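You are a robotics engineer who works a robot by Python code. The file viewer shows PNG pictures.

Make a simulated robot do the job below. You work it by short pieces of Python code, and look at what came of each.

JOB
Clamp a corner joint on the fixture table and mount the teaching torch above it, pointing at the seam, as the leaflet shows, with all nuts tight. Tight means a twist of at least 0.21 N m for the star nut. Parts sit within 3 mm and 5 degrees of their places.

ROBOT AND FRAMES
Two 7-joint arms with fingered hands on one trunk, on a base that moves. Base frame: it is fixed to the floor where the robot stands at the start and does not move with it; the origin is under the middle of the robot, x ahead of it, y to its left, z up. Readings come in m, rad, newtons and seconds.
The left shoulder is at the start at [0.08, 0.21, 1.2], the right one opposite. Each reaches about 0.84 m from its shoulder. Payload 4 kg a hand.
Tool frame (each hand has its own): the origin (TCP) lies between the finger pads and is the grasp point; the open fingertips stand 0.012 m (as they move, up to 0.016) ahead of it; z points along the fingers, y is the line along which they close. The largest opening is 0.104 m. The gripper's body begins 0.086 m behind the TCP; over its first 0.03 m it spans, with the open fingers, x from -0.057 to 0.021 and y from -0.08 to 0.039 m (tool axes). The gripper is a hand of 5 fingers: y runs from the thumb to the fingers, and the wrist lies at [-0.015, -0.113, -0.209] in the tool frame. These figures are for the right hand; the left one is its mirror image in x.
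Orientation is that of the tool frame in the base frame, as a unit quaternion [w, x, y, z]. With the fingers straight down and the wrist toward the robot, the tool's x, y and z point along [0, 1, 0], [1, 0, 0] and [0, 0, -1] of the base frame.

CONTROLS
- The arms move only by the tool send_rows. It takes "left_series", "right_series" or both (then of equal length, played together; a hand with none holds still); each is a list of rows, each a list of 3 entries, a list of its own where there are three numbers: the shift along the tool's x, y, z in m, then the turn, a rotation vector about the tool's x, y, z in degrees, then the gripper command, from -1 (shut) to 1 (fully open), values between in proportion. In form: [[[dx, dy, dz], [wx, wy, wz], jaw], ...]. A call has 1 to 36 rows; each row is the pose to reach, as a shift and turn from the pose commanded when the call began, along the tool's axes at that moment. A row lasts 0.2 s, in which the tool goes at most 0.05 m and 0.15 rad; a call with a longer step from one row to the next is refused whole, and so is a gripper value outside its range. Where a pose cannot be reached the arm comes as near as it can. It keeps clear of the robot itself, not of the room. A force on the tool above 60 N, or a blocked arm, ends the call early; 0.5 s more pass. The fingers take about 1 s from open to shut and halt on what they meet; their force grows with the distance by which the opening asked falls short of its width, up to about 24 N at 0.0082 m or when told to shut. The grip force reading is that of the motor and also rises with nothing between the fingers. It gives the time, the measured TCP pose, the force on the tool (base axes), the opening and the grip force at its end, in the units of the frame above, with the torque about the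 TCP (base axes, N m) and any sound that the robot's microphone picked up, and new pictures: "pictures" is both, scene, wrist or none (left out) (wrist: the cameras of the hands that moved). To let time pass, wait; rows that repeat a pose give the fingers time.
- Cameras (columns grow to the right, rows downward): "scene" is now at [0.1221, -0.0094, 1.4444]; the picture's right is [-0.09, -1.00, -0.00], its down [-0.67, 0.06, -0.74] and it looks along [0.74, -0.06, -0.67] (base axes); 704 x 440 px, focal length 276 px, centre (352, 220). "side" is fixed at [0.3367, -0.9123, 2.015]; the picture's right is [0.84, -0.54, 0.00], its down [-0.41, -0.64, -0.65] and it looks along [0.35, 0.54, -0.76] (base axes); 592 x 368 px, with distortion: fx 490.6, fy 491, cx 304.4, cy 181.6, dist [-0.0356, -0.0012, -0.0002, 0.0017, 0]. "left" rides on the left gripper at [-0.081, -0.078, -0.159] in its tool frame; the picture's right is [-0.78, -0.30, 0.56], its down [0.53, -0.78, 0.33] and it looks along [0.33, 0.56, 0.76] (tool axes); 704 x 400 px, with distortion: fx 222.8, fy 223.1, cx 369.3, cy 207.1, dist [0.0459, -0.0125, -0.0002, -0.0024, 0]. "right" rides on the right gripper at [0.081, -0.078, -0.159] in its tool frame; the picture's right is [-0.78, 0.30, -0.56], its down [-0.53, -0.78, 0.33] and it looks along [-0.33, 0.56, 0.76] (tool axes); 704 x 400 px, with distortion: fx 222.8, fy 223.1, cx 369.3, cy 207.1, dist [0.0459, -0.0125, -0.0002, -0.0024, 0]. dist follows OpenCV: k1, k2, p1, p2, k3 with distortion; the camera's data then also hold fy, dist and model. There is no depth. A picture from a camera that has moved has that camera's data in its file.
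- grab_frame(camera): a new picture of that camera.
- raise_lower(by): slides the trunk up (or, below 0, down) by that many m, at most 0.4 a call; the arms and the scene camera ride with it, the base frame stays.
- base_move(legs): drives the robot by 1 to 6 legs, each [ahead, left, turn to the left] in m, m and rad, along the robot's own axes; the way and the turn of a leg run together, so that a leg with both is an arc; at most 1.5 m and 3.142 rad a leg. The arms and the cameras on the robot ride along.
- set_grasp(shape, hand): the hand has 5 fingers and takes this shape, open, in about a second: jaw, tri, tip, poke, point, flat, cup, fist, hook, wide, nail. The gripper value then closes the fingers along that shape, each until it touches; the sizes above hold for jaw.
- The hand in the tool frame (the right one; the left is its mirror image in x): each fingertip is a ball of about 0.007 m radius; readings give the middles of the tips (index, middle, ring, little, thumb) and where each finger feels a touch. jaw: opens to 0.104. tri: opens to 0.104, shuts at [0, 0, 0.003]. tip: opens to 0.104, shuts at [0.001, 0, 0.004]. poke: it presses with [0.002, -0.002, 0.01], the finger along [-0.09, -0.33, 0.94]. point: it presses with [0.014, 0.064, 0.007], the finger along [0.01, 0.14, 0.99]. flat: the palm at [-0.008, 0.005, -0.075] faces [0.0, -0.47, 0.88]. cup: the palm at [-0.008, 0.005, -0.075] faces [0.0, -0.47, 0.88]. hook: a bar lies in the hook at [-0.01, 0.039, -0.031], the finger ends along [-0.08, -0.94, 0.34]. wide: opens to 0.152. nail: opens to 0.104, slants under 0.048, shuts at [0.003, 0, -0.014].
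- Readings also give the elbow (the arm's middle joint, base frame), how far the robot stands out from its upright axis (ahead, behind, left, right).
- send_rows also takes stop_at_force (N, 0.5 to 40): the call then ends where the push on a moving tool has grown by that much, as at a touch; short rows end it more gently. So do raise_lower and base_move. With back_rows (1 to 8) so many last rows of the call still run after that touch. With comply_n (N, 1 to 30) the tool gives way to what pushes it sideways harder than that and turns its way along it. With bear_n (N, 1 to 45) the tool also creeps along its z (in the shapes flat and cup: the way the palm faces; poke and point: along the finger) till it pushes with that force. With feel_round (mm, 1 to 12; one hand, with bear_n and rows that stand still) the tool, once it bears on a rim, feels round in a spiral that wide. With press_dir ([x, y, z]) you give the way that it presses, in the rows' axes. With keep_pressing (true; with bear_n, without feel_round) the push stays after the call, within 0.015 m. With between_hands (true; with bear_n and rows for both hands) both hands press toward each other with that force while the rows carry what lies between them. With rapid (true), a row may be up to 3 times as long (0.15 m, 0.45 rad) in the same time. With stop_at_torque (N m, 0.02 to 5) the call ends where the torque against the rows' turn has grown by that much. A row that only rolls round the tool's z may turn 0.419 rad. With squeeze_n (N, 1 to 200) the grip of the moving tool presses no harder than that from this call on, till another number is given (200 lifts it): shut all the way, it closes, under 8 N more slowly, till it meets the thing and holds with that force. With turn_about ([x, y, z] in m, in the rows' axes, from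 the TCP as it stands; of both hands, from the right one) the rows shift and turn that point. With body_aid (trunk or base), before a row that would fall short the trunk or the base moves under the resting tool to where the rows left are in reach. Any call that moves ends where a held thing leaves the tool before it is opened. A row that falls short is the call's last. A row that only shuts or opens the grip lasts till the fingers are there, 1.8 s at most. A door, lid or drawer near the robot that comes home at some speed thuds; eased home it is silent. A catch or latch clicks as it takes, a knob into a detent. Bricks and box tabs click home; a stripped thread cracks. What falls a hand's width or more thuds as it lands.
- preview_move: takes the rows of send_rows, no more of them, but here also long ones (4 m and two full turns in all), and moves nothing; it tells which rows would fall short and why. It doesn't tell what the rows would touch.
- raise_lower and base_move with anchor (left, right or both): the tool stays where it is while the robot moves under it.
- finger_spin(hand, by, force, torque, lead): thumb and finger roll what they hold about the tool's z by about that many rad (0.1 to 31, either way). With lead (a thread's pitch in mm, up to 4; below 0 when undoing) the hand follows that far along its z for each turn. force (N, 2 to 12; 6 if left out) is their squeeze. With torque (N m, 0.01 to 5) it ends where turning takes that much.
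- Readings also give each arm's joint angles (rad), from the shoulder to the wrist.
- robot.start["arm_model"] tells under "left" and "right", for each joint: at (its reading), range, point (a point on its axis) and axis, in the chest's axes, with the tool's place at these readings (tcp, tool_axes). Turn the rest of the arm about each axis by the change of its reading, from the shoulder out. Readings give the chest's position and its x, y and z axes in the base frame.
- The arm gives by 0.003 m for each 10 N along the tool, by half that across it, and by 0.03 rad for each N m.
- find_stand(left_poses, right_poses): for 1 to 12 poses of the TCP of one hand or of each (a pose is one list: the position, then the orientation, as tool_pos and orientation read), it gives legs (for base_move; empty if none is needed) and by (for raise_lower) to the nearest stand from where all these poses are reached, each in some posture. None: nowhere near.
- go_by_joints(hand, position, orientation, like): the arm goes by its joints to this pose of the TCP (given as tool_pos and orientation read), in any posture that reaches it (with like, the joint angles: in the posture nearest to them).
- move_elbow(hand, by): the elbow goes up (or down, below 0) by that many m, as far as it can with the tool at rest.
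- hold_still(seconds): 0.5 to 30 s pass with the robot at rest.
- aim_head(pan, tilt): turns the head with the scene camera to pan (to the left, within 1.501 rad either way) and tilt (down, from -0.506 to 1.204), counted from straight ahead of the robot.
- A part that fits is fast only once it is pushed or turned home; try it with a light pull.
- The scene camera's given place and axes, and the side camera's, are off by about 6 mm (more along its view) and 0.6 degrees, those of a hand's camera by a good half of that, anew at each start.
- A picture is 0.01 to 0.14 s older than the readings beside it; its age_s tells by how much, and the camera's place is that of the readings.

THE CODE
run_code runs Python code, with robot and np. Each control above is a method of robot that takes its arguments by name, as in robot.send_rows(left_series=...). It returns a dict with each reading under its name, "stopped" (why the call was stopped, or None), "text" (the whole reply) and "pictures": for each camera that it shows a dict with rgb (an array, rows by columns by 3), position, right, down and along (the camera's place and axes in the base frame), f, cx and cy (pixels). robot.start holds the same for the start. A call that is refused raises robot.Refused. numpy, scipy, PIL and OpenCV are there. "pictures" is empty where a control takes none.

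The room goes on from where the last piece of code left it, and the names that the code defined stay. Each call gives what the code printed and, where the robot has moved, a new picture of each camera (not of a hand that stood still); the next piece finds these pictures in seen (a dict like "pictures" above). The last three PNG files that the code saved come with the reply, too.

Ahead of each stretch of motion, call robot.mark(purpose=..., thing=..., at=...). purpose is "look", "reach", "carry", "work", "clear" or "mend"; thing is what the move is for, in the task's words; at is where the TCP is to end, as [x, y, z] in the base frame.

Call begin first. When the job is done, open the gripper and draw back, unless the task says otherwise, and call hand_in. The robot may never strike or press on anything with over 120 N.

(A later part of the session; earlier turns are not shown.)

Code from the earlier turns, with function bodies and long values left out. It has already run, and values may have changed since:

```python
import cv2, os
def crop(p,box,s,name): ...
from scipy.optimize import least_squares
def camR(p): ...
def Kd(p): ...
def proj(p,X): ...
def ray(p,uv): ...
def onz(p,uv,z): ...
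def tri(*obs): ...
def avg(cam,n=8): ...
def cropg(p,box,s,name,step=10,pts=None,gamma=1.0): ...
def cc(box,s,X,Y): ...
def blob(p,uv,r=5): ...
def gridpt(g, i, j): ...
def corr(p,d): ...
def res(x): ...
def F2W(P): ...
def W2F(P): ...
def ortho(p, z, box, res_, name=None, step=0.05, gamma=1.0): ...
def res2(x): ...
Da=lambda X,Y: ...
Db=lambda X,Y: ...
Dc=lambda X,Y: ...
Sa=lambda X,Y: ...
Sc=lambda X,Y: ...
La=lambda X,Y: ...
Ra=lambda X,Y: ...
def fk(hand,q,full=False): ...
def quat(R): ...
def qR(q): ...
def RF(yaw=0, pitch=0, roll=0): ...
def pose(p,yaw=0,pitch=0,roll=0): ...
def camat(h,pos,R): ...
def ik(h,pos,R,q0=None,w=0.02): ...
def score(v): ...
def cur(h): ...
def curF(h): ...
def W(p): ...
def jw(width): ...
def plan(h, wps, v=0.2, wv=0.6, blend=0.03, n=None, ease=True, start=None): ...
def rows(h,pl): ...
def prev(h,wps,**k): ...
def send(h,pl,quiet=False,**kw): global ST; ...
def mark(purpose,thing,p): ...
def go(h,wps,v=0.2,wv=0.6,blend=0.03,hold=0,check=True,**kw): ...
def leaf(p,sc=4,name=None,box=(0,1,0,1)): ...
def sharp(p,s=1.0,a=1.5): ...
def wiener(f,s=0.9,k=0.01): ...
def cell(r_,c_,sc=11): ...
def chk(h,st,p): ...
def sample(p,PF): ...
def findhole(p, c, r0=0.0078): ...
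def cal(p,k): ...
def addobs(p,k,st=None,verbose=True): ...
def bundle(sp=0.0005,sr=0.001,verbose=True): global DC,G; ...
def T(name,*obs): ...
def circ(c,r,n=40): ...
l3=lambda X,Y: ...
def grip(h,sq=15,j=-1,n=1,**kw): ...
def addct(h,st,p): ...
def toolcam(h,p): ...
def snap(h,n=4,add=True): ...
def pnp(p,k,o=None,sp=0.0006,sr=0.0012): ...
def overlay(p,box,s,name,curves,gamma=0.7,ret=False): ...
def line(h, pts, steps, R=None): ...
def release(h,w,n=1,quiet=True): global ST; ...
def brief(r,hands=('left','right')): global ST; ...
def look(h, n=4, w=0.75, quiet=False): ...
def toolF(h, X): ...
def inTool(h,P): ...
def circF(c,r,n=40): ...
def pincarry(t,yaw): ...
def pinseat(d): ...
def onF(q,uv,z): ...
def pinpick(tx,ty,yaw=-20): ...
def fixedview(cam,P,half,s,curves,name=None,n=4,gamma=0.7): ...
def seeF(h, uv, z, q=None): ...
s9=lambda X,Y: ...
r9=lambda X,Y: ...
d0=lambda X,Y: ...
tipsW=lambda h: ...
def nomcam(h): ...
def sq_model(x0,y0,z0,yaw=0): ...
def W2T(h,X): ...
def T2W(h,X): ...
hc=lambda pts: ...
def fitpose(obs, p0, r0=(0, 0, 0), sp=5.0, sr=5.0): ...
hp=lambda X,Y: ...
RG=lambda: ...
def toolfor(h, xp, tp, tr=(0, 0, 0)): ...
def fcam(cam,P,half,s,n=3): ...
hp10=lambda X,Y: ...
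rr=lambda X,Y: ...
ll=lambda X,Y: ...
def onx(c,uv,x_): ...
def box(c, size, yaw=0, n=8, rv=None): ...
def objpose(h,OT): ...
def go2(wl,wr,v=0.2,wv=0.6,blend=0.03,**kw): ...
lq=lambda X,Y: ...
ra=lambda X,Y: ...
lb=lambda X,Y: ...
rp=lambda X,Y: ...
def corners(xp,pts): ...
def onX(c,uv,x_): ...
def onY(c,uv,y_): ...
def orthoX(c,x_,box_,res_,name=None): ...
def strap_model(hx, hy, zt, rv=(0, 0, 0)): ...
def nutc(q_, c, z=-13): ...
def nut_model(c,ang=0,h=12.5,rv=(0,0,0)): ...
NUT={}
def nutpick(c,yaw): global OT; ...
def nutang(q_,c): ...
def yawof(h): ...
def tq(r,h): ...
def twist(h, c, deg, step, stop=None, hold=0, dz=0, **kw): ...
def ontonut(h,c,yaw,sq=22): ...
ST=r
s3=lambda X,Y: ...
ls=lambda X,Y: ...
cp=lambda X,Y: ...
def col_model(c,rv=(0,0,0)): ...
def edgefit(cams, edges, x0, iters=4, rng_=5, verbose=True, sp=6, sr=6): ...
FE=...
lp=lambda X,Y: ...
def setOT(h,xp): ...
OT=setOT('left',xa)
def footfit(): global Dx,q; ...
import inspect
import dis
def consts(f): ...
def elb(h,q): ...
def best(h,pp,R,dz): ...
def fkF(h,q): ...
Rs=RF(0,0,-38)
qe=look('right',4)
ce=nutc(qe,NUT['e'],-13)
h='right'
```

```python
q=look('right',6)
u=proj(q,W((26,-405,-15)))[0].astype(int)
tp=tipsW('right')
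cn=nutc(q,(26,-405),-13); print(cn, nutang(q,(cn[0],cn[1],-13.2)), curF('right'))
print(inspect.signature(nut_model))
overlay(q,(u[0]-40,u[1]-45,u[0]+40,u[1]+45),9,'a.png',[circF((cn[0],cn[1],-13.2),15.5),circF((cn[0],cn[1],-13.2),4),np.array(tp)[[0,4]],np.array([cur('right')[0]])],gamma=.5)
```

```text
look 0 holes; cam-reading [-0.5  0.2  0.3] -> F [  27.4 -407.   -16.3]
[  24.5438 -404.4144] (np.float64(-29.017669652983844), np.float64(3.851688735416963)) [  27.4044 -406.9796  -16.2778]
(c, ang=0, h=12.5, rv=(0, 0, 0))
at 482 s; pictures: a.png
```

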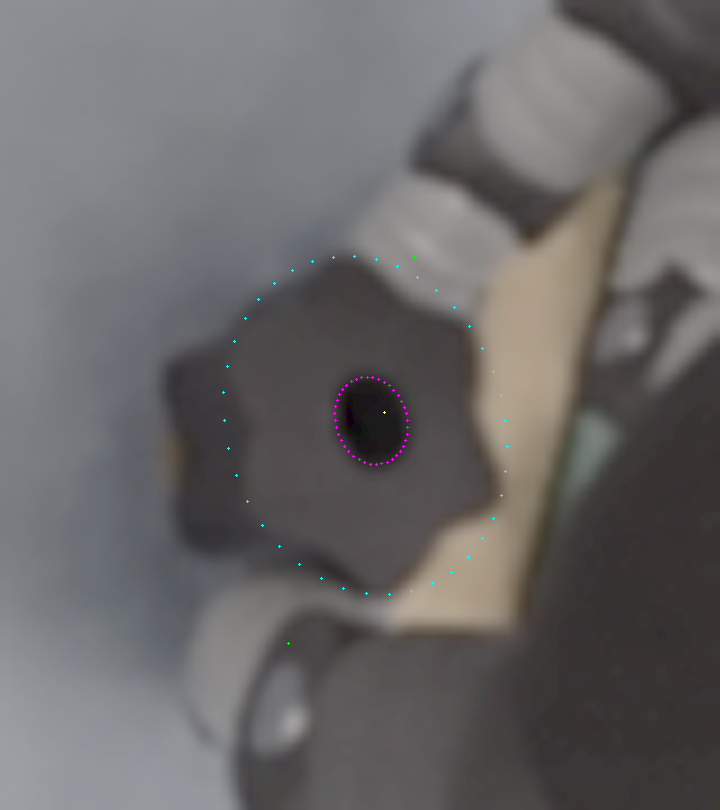

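```python
def tcp_for(c,yaw,off=(0.8,-1.8)):
    # right hand: tool y = bearing yaw, tool x = yaw+90 (both hands)
    a=np.radians(yaw); ey=np.array([np.cos(a),np.sin(a)]); ex=np.array([-np.sin(a),np.cos(a)])
    return np.array(c[:2])-off[0]*ex-off[1]*ey
t=tcp_for((-75,125),20)
mark('carry','star nut on the column foot',(t[0],t[1],34))
r=go('right',[((27,-405,55),RF(0),-1),((-30,-270,120),RF(5),-1),((t[0],20,120),RF(15),-1),((t[0],t[1],90),RF(20),-1),((t[0],t[1],49),RF(20),-1)],v=0.22,blend=0.04,hold=1)
q=look('right',5)
zt=curF('right')[2]+3.2
cn=nutc(q,(-75,125),zt); print(cn, nutang(q,(cn[0],cn[1],zt)), curF('right'))
u=proj(q,W((-75,125,35)))[0].astype(int)
overlay(q,(u[0]-50,u[1]-45,u[0]+40,u[1]+45),9,'a.png',[circF((-75,125,zt),15.5),circF((-75,125,zt),4),circF((-75,125,24.5),4),circF((-75,125,12),4)],gamma=.5)
```

```text
t 486.6
  R F [-71.6 125.   48. ] ypr [19.8 -0.1  0.4] f [-0.1, 0.4, -0.4] tq [-0.01, 0.0, 0.01] w 24.6 gf 12.0
  > right_touch: [[0.0015, 0.0138, 0.0032], -, -, -, [0.0022, -0.0178, 0.0027]]
  look 0 holes; cam-reading [-0.5 -0.3 -0.6] -> F [-71.8 124.9  47.7]
[-75.1474 126.7399] (np.float64(-10.148181767274313), np.float64(3.468107742786486)) [-71.8273 124.9106  47.705 ]
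at 487 s; pictures: scene, right, side, a.png
```

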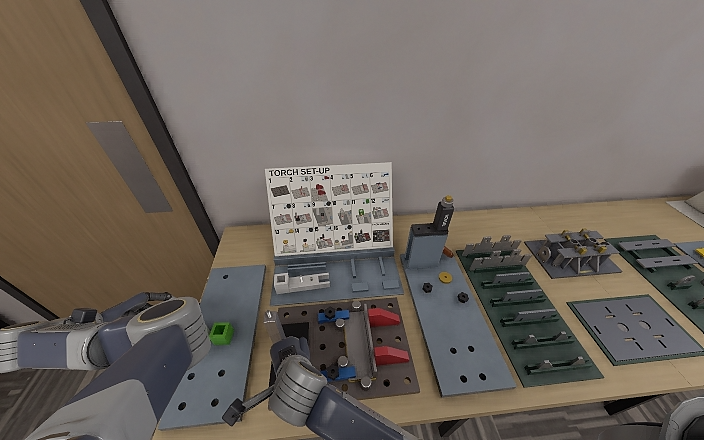

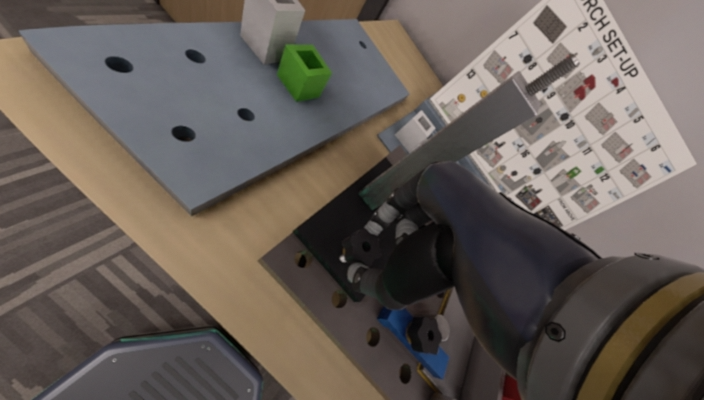

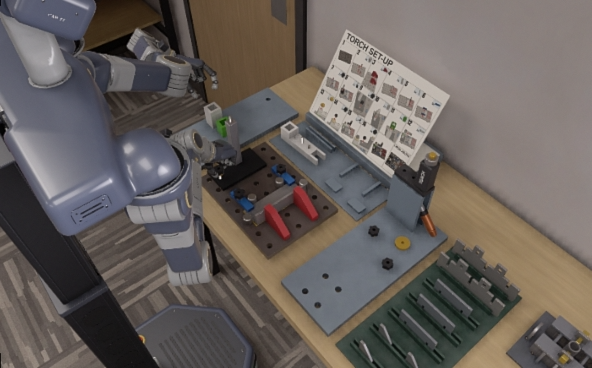

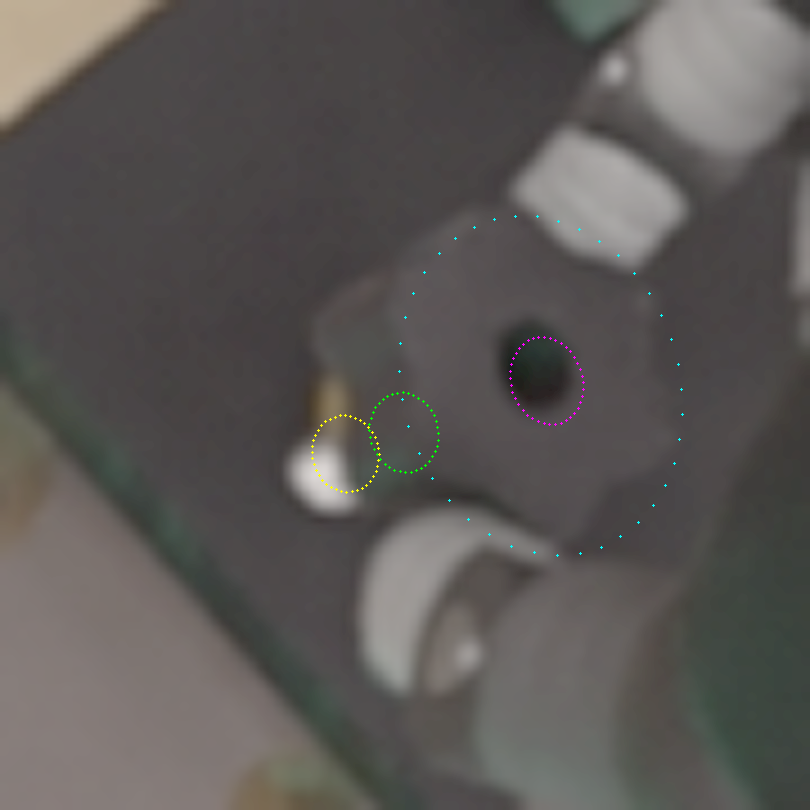

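```python
hs=[circF((-100,y,0),7.75) for y in (150,100,50,0)]
a=overlay(q,(250,180,450,400),5,'a.png',[np.vstack(hs),col_model((0,150,12)),circF((-75,125,12),4)],gamma=.55)
Dx=cal(avg('side',8),'D')
u=proj(Dx,W((-75,125,35)))[0].astype(int)
overlay(Dx,(u[0]-18,u[1]-18,u[0]+18,u[1]+18),22,'b.png',[circF((-75,125,zt),15.5),circF((-75,125,zt),4),circF((-75,125,24.5),4),circF((-75,125,12),4)],gamma=.5)
```

```text
at 487 s; pictures: a.png, b.png
```

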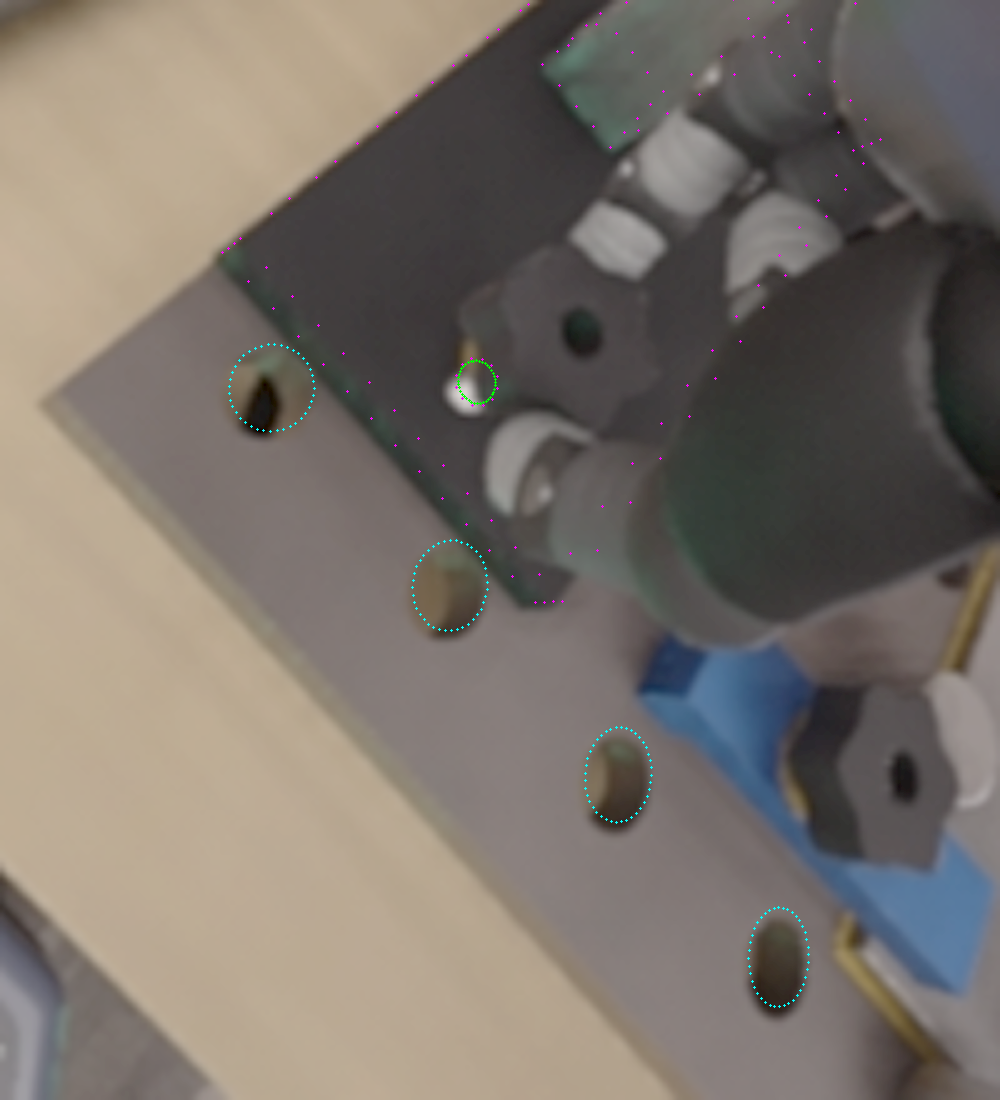

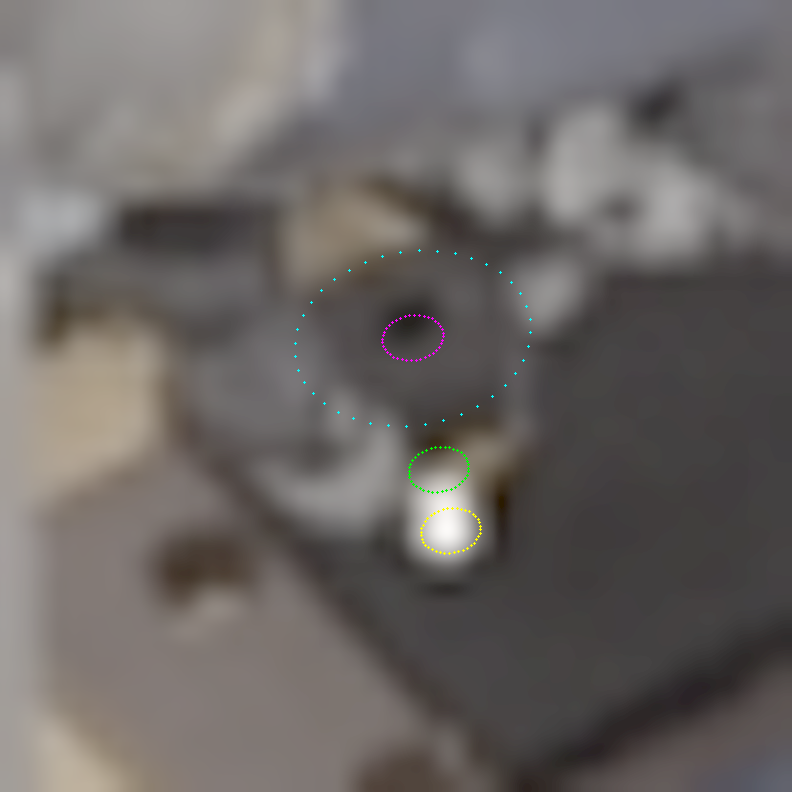

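```python
def shiftcam(q,d):
    c=dict(q); c['position']=np.array(q['position'])+RG()@(np.array(d)/1000); return c
def camfit(q,obs,sig=1.5):
    f=lambda d: np.r_[np.concatenate([(proj(shiftcam(q,d),W(P))[0]-np.array(uv))/0.4 for P,uv in obs]),d/sig]
    s=least_squares(f,np.zeros(3)); print('camfit',np.round(s.x,2),np.round(s.fun[:-3]*0.4,2)); return shiftcam(q,s.x),s.x
o=np.array([250,180.])
def px(o,s,X,Y): return np.array(o)+(np.array([X,Y])+0.5)/s-0.5
print(cc((250,180),5,270,393),px(o,5,270,393))
q2,d=camfit(q,[((-100,150,0),cc((250,180),5,268,394)),((-100,100,0),cc((250,180),5,447,592)),((-100,50,0),cc((250,180),5,616,783)),((-100,0,0),cc((250,180),5,777,968))])
cn=nutc(q2,(-74,127),zt+d[2]); print(cn)
uq=proj(q2,W((cn[0],cn[1],zt+d[2])))[0]
print(T('nut',(q2,uq),(Dx,cc((u[0]-18,u[1]-18),22,408,320))))
```

```text
[303.5 258.1] [303.6 258.2]
camfit [ 1.63  0.22 -0.38] [-0.1   0.05 -0.01  0.19  0.03  0.02  0.12 -0.33]
[-73.5157 126.9554]
nut [-74.2 127.3  51.8]  res [ 0.1 -0.1 -0.   0. ]
[-74.2098 127.3324  51.7672]
at 487 s; pictures: none, as the robot has not moved
```

```python
c=curF(h)
p=c+np.array([-1.3,-2.2,-2]); p2=p+np.array([0,0,-5]); p3=p+np.array([0,0,-15])
r=send(h,line(h,[p,p2,p3],[1.5,1.25,2]),stop_at_force=3)
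print(c, curF(h)-c)
```

```text
t 488.4 STOP: stopped in row 7 (right hand): the force on the tool changed by as much as was asked; the commanded pose now l
  R F [-73.7 122.5  45.3] ypr [19.9 -0.4 -0.1] f [0.6, -1.4, 0.4] tq [0.01, -0.01, -0.02] w 25.1 gf 12.3
  > right_touch: [[0.0007, 0.0139, 0.0047], -, -, -, [0.0026, -0.0169, 0.0028]]
[-71.8273 124.9106  47.705 ] [-1.8409 -2.3711 -2.4169]
at 488 s; pictures: scene, right, side
```

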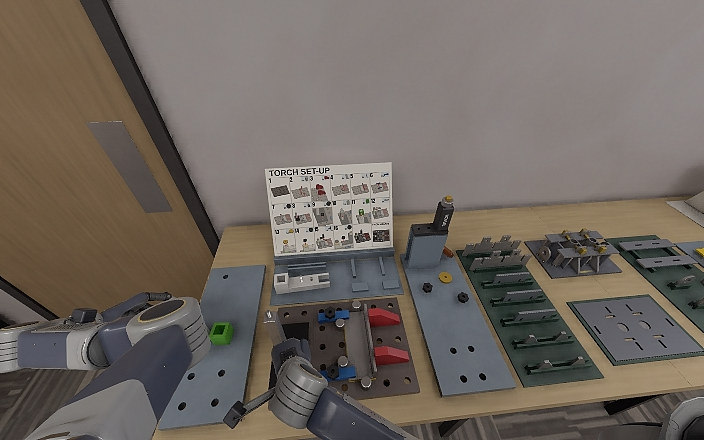

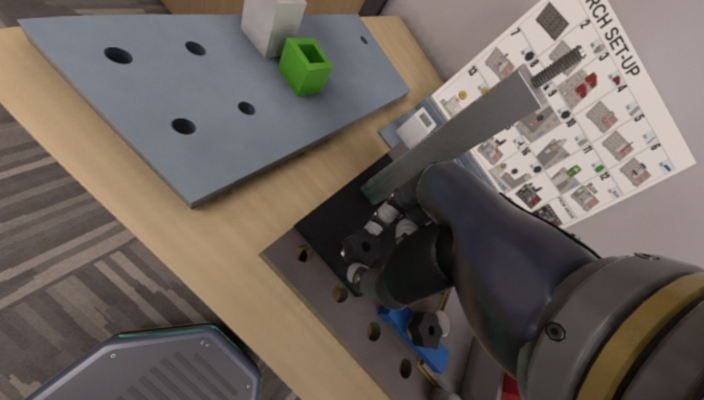

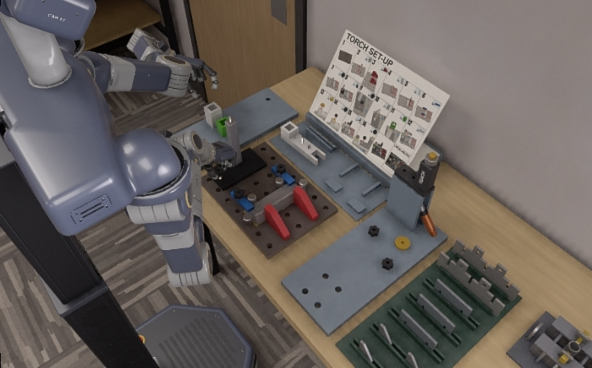

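```python
print(r['text'][:700])
q=look('right',6)
def rimfit(q,holes,d0=(0,0,0),it=3,show=True):
    # fit camera shift from the rims of holes: strongest colour edge along normals
    d=np.array(d0,float); img=cv2.GaussianBlur(q['rgb'].astype(np.float32),(0,0),0.6)
    an=np.radians(np.arange(0,360,10))
    for k in range(it):
        c=shiftcam(q,d); M=[]
        for (x,y,z,rad) in holes:
            for a in an:
                P=np.array([x+rad*np.cos(a),y+rad*np.sin(a),z]); 
                u0=proj(c,W(P))[0]; t_=proj(c,W(P+0.5*np.array([-np.sin(a),np.cos(a),0])))[0]-u0; n=np.array([t_[1],-t_[0]]); n/=np.linalg.norm(n)
                s=np.arange(-3,3.01,0.25); pts=(u0+s[:,None]*n).astype(np.float32)
                v=cv2.remap(img,pts[None,:,0],pts[None,:,1],cv2.INTER_LINEAR)[0]
                g=np.linalg.norm(v[2:]-v[:-2],axis=1); i=np.argmax(g*np.exp(-s[1:-1]**2/(2*2.0**2)))
                if g[i]>2.5: M.append((P,u0+s[1:-1][i]*n,n))
        f=lambda dd: np.r_[[np.dot(proj(shiftcam(q,dd),W(P))[0]-uv,n)/0.6 for P,uv,n in M],dd/1.5]
        s=least_squares(f,d,loss='soft_l1'); d=s.x
    if show: print('rimfit',np.round(d,2),len(M),'rms',np.round(np.std(s.fun[:-3])*0.6,2))
    return shiftcam(q,d),d
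HN=[(-100,y,0,7.75) for y in (150,100,50,0)]
q2,d=rimfit(q,HN)
zt=curF(h)[2]+3.2+d[2]
cn=nutc(q2,(-75,125),zt); print(cn,zt)
overlay(q2,(280,200,420,380),6,'a.png',[np.vstack(hs),circF((-75,125,zt),4),circF((-75,125,12),4)],gamma=.55)
Dx=cal(avg('side',8),'D')
u=proj(Dx,W((-75,125,35)))[0].astype(int)
overlay(Dx,(u[0]-18,u[1]-18,u[0]+18,u[1]+18),22,'b.png',[circF((-75,125,zt),15.5),circF((-75,125,zt),4),circF((-75,125,24.5),4),circF((-75,125,12),4)],gamma=.5)
```

```text
t: 488.4
left_tool_pos: [0.7531, 0.3095, 0.9999]
left_orientation: [0.242, 0.63, 0.705, -0.218]
left_force: [-0.2, 0.7, 0.4]
left_wrist_torque: [-0.01, 0.0, -0.01]
left_grip_width: 0.058
left_gripper_force: 0.1
left_shape: tri
left_fingertips: [[-0.0078, 0.0348, 0.0037], [0.009, 0.0361, 0.0034], [0.0246, -0.0068, -0.0552], [0.0363, -0.0093, -0.0617], [0.0001, -0.0367, 0.0021]]
left_joint angles: [0.26, 1.011, 1.553, 1.04, -0.288, -1.752, -1.162]
left_elbow: [0.6126, 0.1422, 1.2263]
right_tool_pos: [0.6505, 0.0121, 0.95]
right_orientation: [-0.001, 0.529, 0.848, -0.003]
right_force: [0.6, -1.4, 0.4]
right_wrist_torque: [0.01, -0.01, -0.02]
right_grip_width: 0.0251
right_gripper_force: 12.3
ri
  look 2 holes; cam-reading [-0.   0.3 -0.5] -> F [-73.7 122.8  44.9]
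rimfit [ 0.02 -0.58 -0.38] 139 rms 0.5
[-76.6778 124.3322] 47.763471446780734
at 488 s; pictures: a.png, b.png
```

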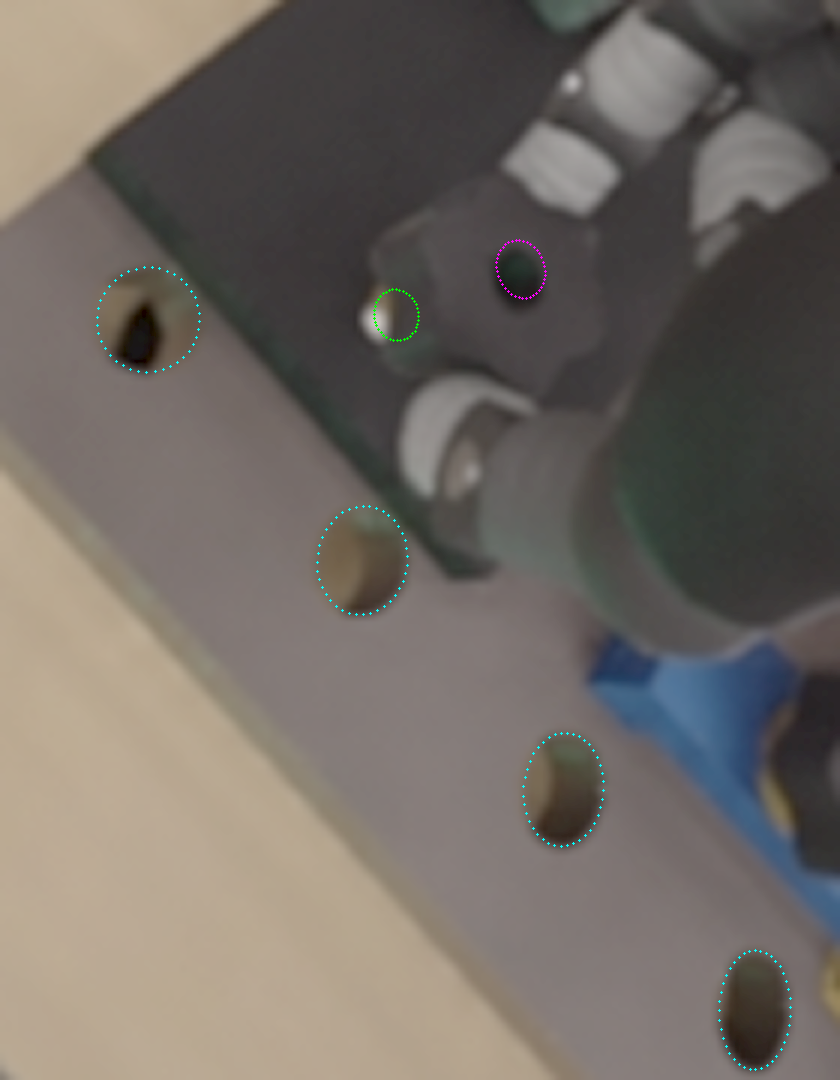

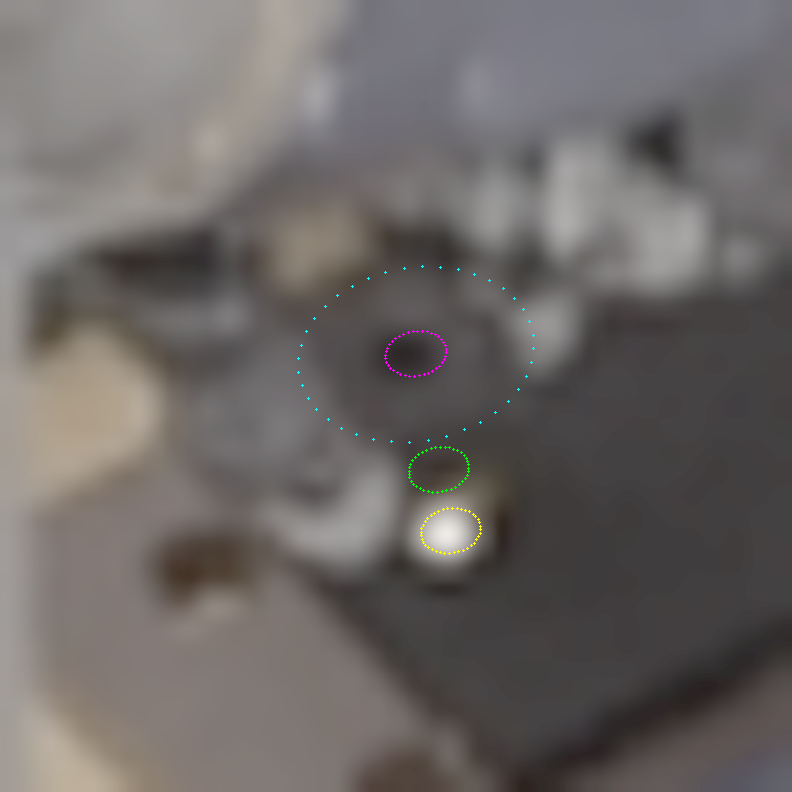

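```python
c=curF(h)
p=c+np.array([1.4,0.4,0]); p2=p+np.array([0,0,-4]); p3=p+np.array([0,0,-13.5])
r=send(h,line(h,[p,p,p2,p3],[0.8,1,1.0,1.6]),stop_at_force=3.5)
print(c, curF(h)-c)
q=look('right',6); q2,d=rimfit(q,HN)
zt=curF(h)[2]+3.2+d[2]
cn=nutc(q2,(-75,125),zt); print(cn,zt)
```

```text
t 491.8 STOP: stopped in row 13 (right hand): the force on the tool changed by as much as was asked; the commanded pose now 
  R F [-73.6 122.1  35.7] ypr [19.9 -0.4 -0.1] f [2.5, -0.9, 0.7] tq [-0.02, -0.04, 0.01] w 24.5 gf 12.1
  > right_touch: [[0.0009, 0.0144, 0.004], -, -, -, [0.0022, -0.0168, 0.0034]]
[-73.662  122.7989  44.939 ] [ 0.0502 -0.6679 -9.2508]
  look 0 holes; cam-reading [ 0.4  0.2 -1.1] -> F [-73.4 122.2  35.2]
rimfit [ 1.17 -0.05 -1.29] 143 rms 0.48
[-74.929  124.5735] 37.07088422671125
at 492 s; pictures: scene, right, side
```

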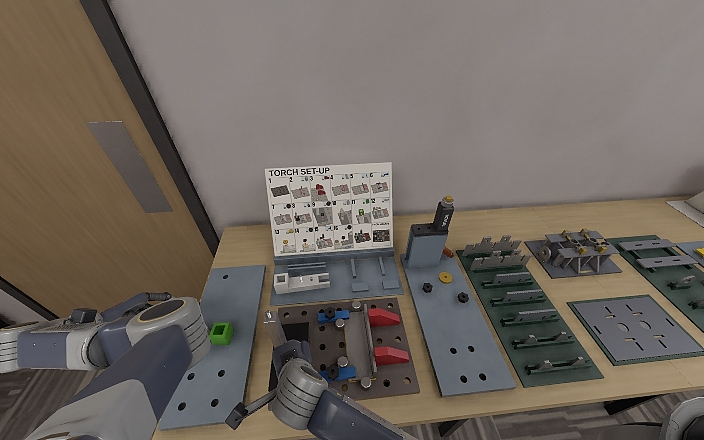

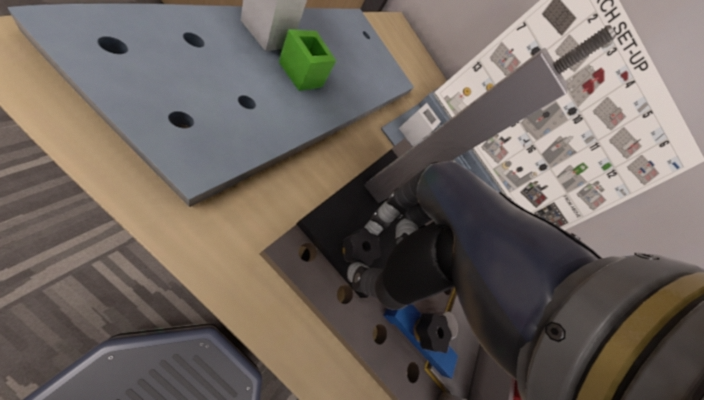

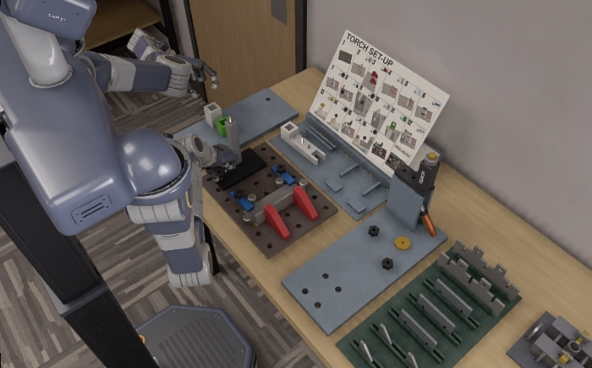

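```python
mark('work','star nut on the column foot',(-73,122.5,31.5))
r=robot.finger_spin(hand='right',by=20,force=8,torque=0.04,lead=1.25); brief(r,('right',))
print([l for l in r['text'].split('\n') if not l.startswith(('left','right_','chest','robot','stands','head','trunk'))])
q=look('right',6); q2,d=rimfit(q,HN)
for zt in (33.5,35,37): print(zt,nutc(q2,(-75,125),zt))
print(nutang(q2,(-75,125,34)))
```

```text
t 531.7 STOP: the twist at the wrist rose to the torque asked for
  R F [-73.1 120.9  32.3] ypr [19.9 -0.4 -0.1] f [-0.2, 0.0, 0.2] tq [0.02, 0.01, -0.01] w 31.9 gf 0.1
  > fingers rolled: 14.626
  > strokes: 20
  > stopped: the twist at the wrist rose to the torque asked for
['t: 531.7', 'fingers rolled: 14.626', 'strokes: 20', 'stopped: the twist at the wrist rose to the torque asked for']
  look 2 holes; cam-reading [ 0.3  1.8 -1.7] -> F [-72.8 122.2  31. ]
rimfit [-0.05 -0.26 -0.15] 135 rms 0.7
33.5 [-74.8862 124.4394]
35 [-75.8607 124.9005]
37 [-77.1603 125.5168]
(np.float64(28.877919589499708), np.float64(2.21330593019457))
at 532 s; pictures: scene, right, side
```

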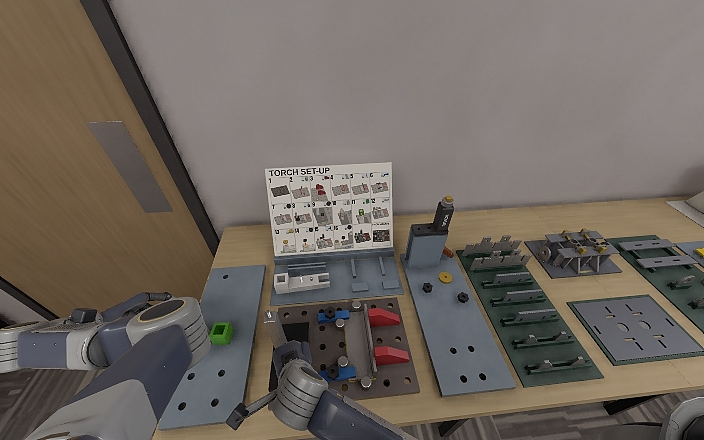

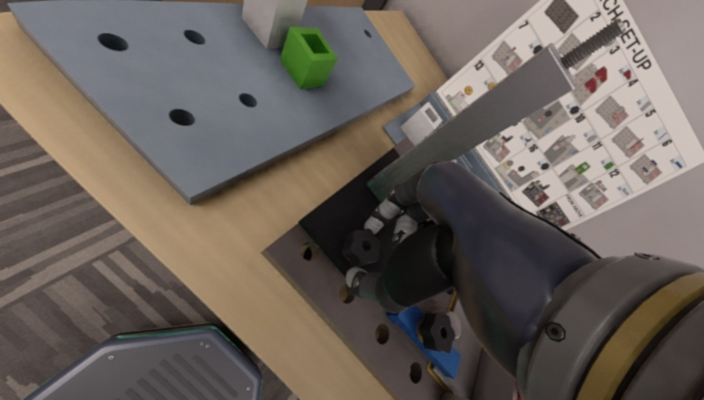

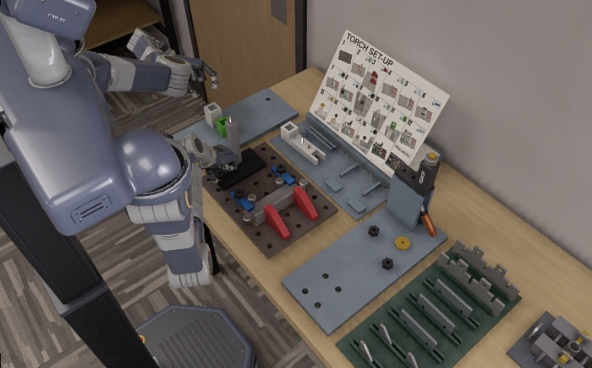

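```python
a0=nutang(q2,(-75,125,33.5))[0]; print(a0)
u=proj(q2,W((-75,125,30)))[0].astype(int)
lob=lambda c,a:np.array([W((c[0]+15.5*np.cos(np.radians(a+60*k)),c[1]+15.5*np.sin(np.radians(a+60*k)),c[2])) for k in range(6)])
im=dict(q2); im['rgb']=np.clip((q2['rgb'].astype(float)-10)*3.0,0,255).astype(np.uint8)
overlay(im,(u[0]-40,u[1]-40,u[0]+40,u[1]+40),10,'a.png',[circF((-75,125,33.5),4),lob((-75,125,33.5),a0)],gamma=1)
print(dis.Bytecode(ontonut).dis()[:3000])
```

```text
29.391926560824476
 22           RESUME                   0

 23           LOAD_GLOBAL              0 (np)
              LOAD_ATTR                3 (array + NULL|self)
              LOAD_GLOBAL              0 (np)
              LOAD_ATTR                5 (cos + NULL|self)
              LOAD_GLOBAL              0 (np)
              LOAD_ATTR                7 (radians + NULL|self)
              LOAD_FAST                2 (yaw)
              CALL                     1
              CALL                     1
              LOAD_GLOBAL              0 (np)
              LOAD_ATTR                9 (sin + NULL|self)
              LOAD_GLOBAL              0 (np)
              LOAD_ATTR                7 (radians + NULL|self)
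              LOAD_FAST                2 (yaw)
              CALL                     1
              CALL                     1
              BUILD_LIST               2
              CALL                     1
              LOAD_CONST               1 (1.0)
              BINARY_OP                5 (*)
              STORE_FAST               4 (d)

 24           LOAD_GLOBAL             11 (go + NULL)
              LOAD_FAST                0 (h)
              BUILD_LIST               0
              LOAD_GLOBAL              0 (np)
              LOAD_ATTR                3 (array + NULL|self)
              LOAD_FAST                1 (c)
              LOAD_CONST               0 (None)
              LOAD_CONST               2 (2)
              BINARY_SLICE
              CALL                     1
              LOAD_FAST                4 (d)
              BINARY_OP                0 (+)
              LIST_EXTEND              1
              LOAD_FAST                1 (c)
              LOAD_CONST               2 (2)
              BINARY_SUBSCR
              LOAD_CONST               3 (12)
              BINARY_OP                0 (+)
              LIST_APPEND              1
              CALL_INTRINSIC_1         6 (INTRINSIC_LIST_TO_TUPLE)
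              LOAD_GLOBAL             13 (RF + NULL)
              LOAD_FAST                2 (yaw)
              CALL                     1
              BUILD_TUPLE              2
              BUILD_LIST               0
              LOAD_GLOBAL              0 (np)
              LOAD_ATTR                3 (array + NULL|self)
              LOAD_FAST                1 (c)
              LOAD_CONST               0 (None)
              LOAD_CONST               2 (2)
              BINARY_SLICE
              CALL                     1
              LOAD_FAST                4 (d)
              BINARY_OP                0 (+)
              LIST_EXTEND              1
              LOAD_FAST                1 (c)
              LOAD_CONST               2 (2)
              BINARY_SUBSCR
              LOAD_CONST               4 (3)
              BINARY_OP               10 (-)
              LIST_APPEND              1
              CALL_INTRINSIC_1         6 (INTRINSIC_LIST_TO_TUPLE)
              LOAD_GLOBAL             13 (RF + NULL)
at 532 s; pictures: a.png
```

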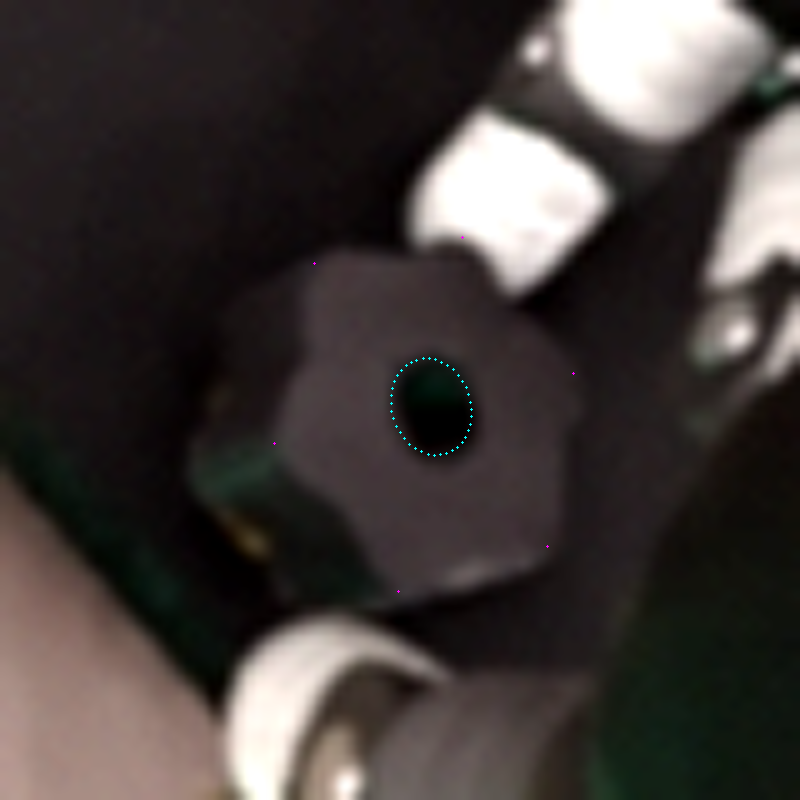

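```python
go(h,[((-73.4,123.6,30.8),RF(14),jw(41)),((-73.8,125,30.5),RF(0),jw(41))],v=0.05,wv=0.5)
grip(h,22)
r=twist(h,(-75,125),-24,1.5,stop=0.26)
print(r['right_wrist_torque'],yawof(h))
```

```text
t 533.6
  R F [-74.7 125.3  30.1] ypr [ 0.1  0.3 -0. ] f [-0.4, -0.3, 0.2] tq [-0.03, 0.01, -0.02] w 41.6 gf 0.1
t 535.1
  R F [-75.2 125.4  30.5] ypr [ 0.1  0.2 -0.2] f [-1.8, 0.3, 0.5] tq [0.02, 0.04, -0.01] w 26.1 gf 16.8
  > right_touch: [[-0.0011, 0.0157, 0.0043], -, -, -, [0.0012, -0.0159, 0.0034]]
  tips [[0.6, 19.8, 4.0], [-9.0, -2.5, -52.9], [0.2, -20.0, 2.2]]
t 538.6
  R F [-73.3 127.3  31.6] ypr [-23.4  -0.    0.3] f [-0.3, 2.4, 0.2] tq [0.0, 0.0, 0.08] w 24.0 gf 21.9
  > right_touch: [[-0.0003, 0.0161, 0.004], -, -, -, [-0.0004, -0.0148, 0.0034]]
[0.0, 0.0, 0.08] -23.432832471868085
at 539 s; pictures: scene, right, side
```

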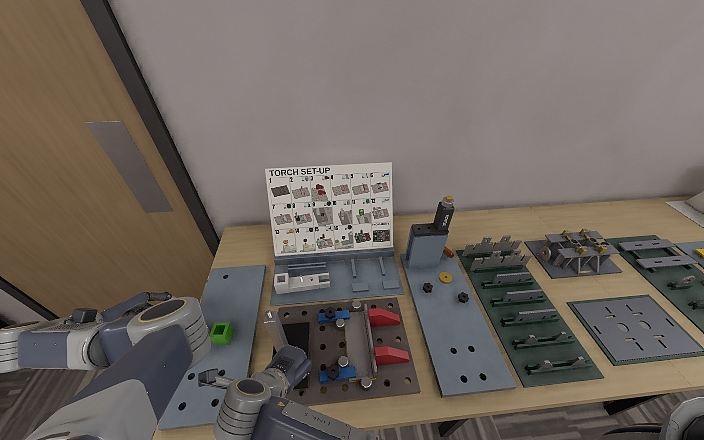

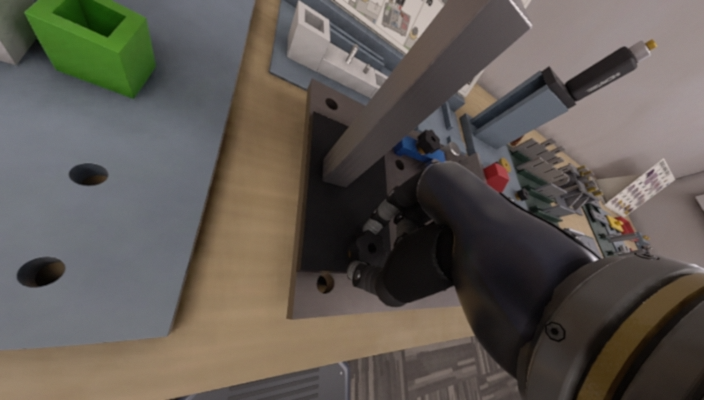

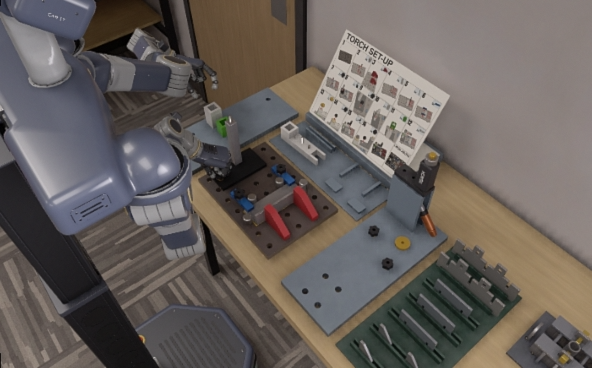

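```python
def regrip(h,c,z,y0,y1,w=41):
    def P(y): return (c[0]+0.8*np.cos(np.radians(y)),c[1]+0.8*np.sin(np.radians(y)),z)
    release(h,w)
    go(h,[(P((y0+y1)/2),RF((y0+y1)/2),jw(w)),(P(y1),RF(y1),jw(w))],v=0.05,wv=0.7)
    grip(h,22)
regrip(h,(-75,125),30.5,-23,38)
r=twist(h,(-75,125),-54,1.5,stop=0.26)
print(r['right_wrist_torque'],yawof(h))
```

```text
t 542.5
  R F [-72.  125.5  31.6] ypr [37.8 -0.   0. ] f [0.2, -0.4, -0.6] tq [0.01, 0.01, 0.04] w 41.8 gf 0.1
t 544.0
  R F [-73.6 124.1  29.9] ypr [37.8 -0.1 -0. ] f [0.1, -0.5, 0.3] tq [-0.02, -0.01, 0.03] w 24.4 gf 22.0
  > right_touch: [[0.0007, 0.0129, 0.0044], -, -, -, [0.0014, -0.0169, 0.0022]]
  tips [[1.1, 16.1, 4.2], [-8.6, -2.2, -52.8], [0.5, -22.2, 2.0]]
t 553.0 STOP: stopped in row 31 (right hand): the torque grew by the amount asked; the commanded pose is now the measured on
  R F [-72.6 121.9  29.6] ypr [-5.1  0.2 -0.4] f [1.6, -2.1, 0.0] tq [-0.03, -0.02, 0.32] w 23.3 gf 21.3
  > right_touch: [[0.0013, 0.0142, 0.0038], -, -, -, [0.0013, -0.0169, 0.0024]]
[-0.03, -0.02, 0.32] -5.133498596398638
at 553 s; pictures: scene, right, side
```

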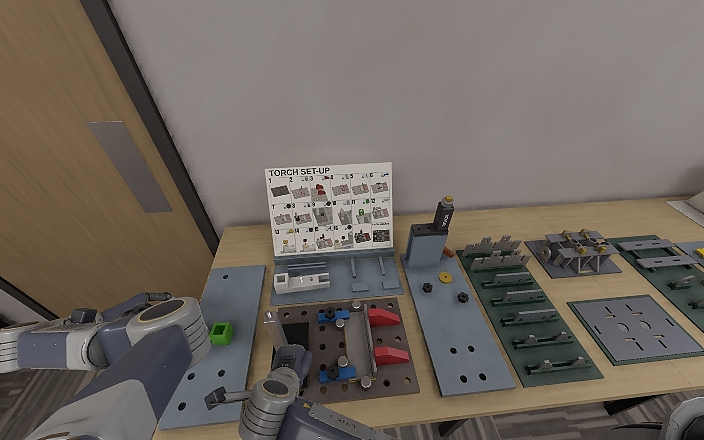

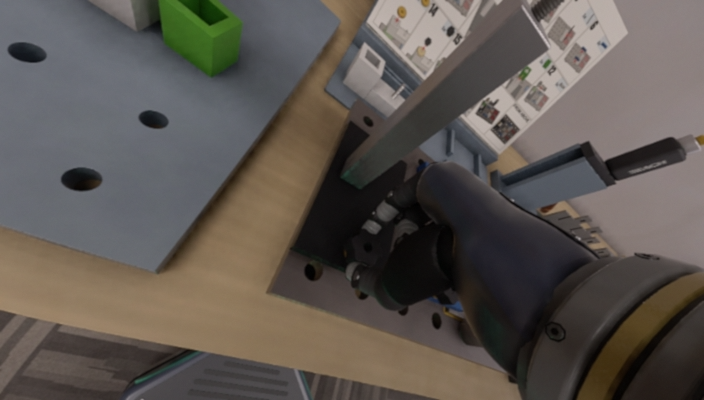

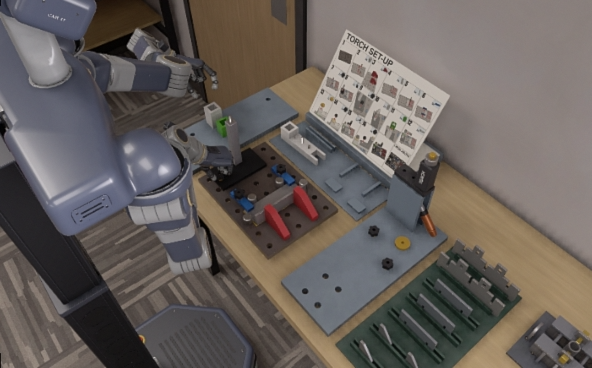

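```python
print(FE)
qR1=look('right',6); qL1=look('left',6); D1=cal(avg('side',8),'D'); S1=cal(avg('scene',6),'S')
a=overlay(qL1,(350,225,470,315),8,'a.png',[box((65,383,-34.5),(40,40,70),0),box((70,325,-34.5),(40,40,42),0)],gamma=.9)
b=overlay(qR1,(40,0,260,90),5,'b.png',[box((65,383,-34.5),(40,40,70),0),box((70,325,-34.5),(40,40,42),0)],gamma=.9)
b=overlay(qR1,(330,0,570,200),4,'c.png',[col_model((0,150,12))],gamma=.7)
```

```text
[((65, -65, 0), (65, 24.3, 0)), ((-91, 24.3, 0), (-91, -65, 0)), ((-91, -65, 0), (65, -65, 0)), ((-91, 24.3, 0), (-20, 24.3, 0)), ((-12, -12, 162.5), (-12, 12, 162.5)), ((12, -12, 10), (12, -12, 120)), ((-12, 12, 10), (-12, 12, 100)), ((-91, -65, -10), (65, -65, -10)), ((65, 24.3, 0), (25, 24.3, 0))]
  look 2 holes; cam-reading [-0.6  0.7  0.1] -> F [-73.  122.5  29.6]
  look 3 holes; cam-reading [ 1.   0.9 -0.1] -> F [ 60.7 406.9  95. ]
at 553 s; pictures: a.png, b.png, c.png
```

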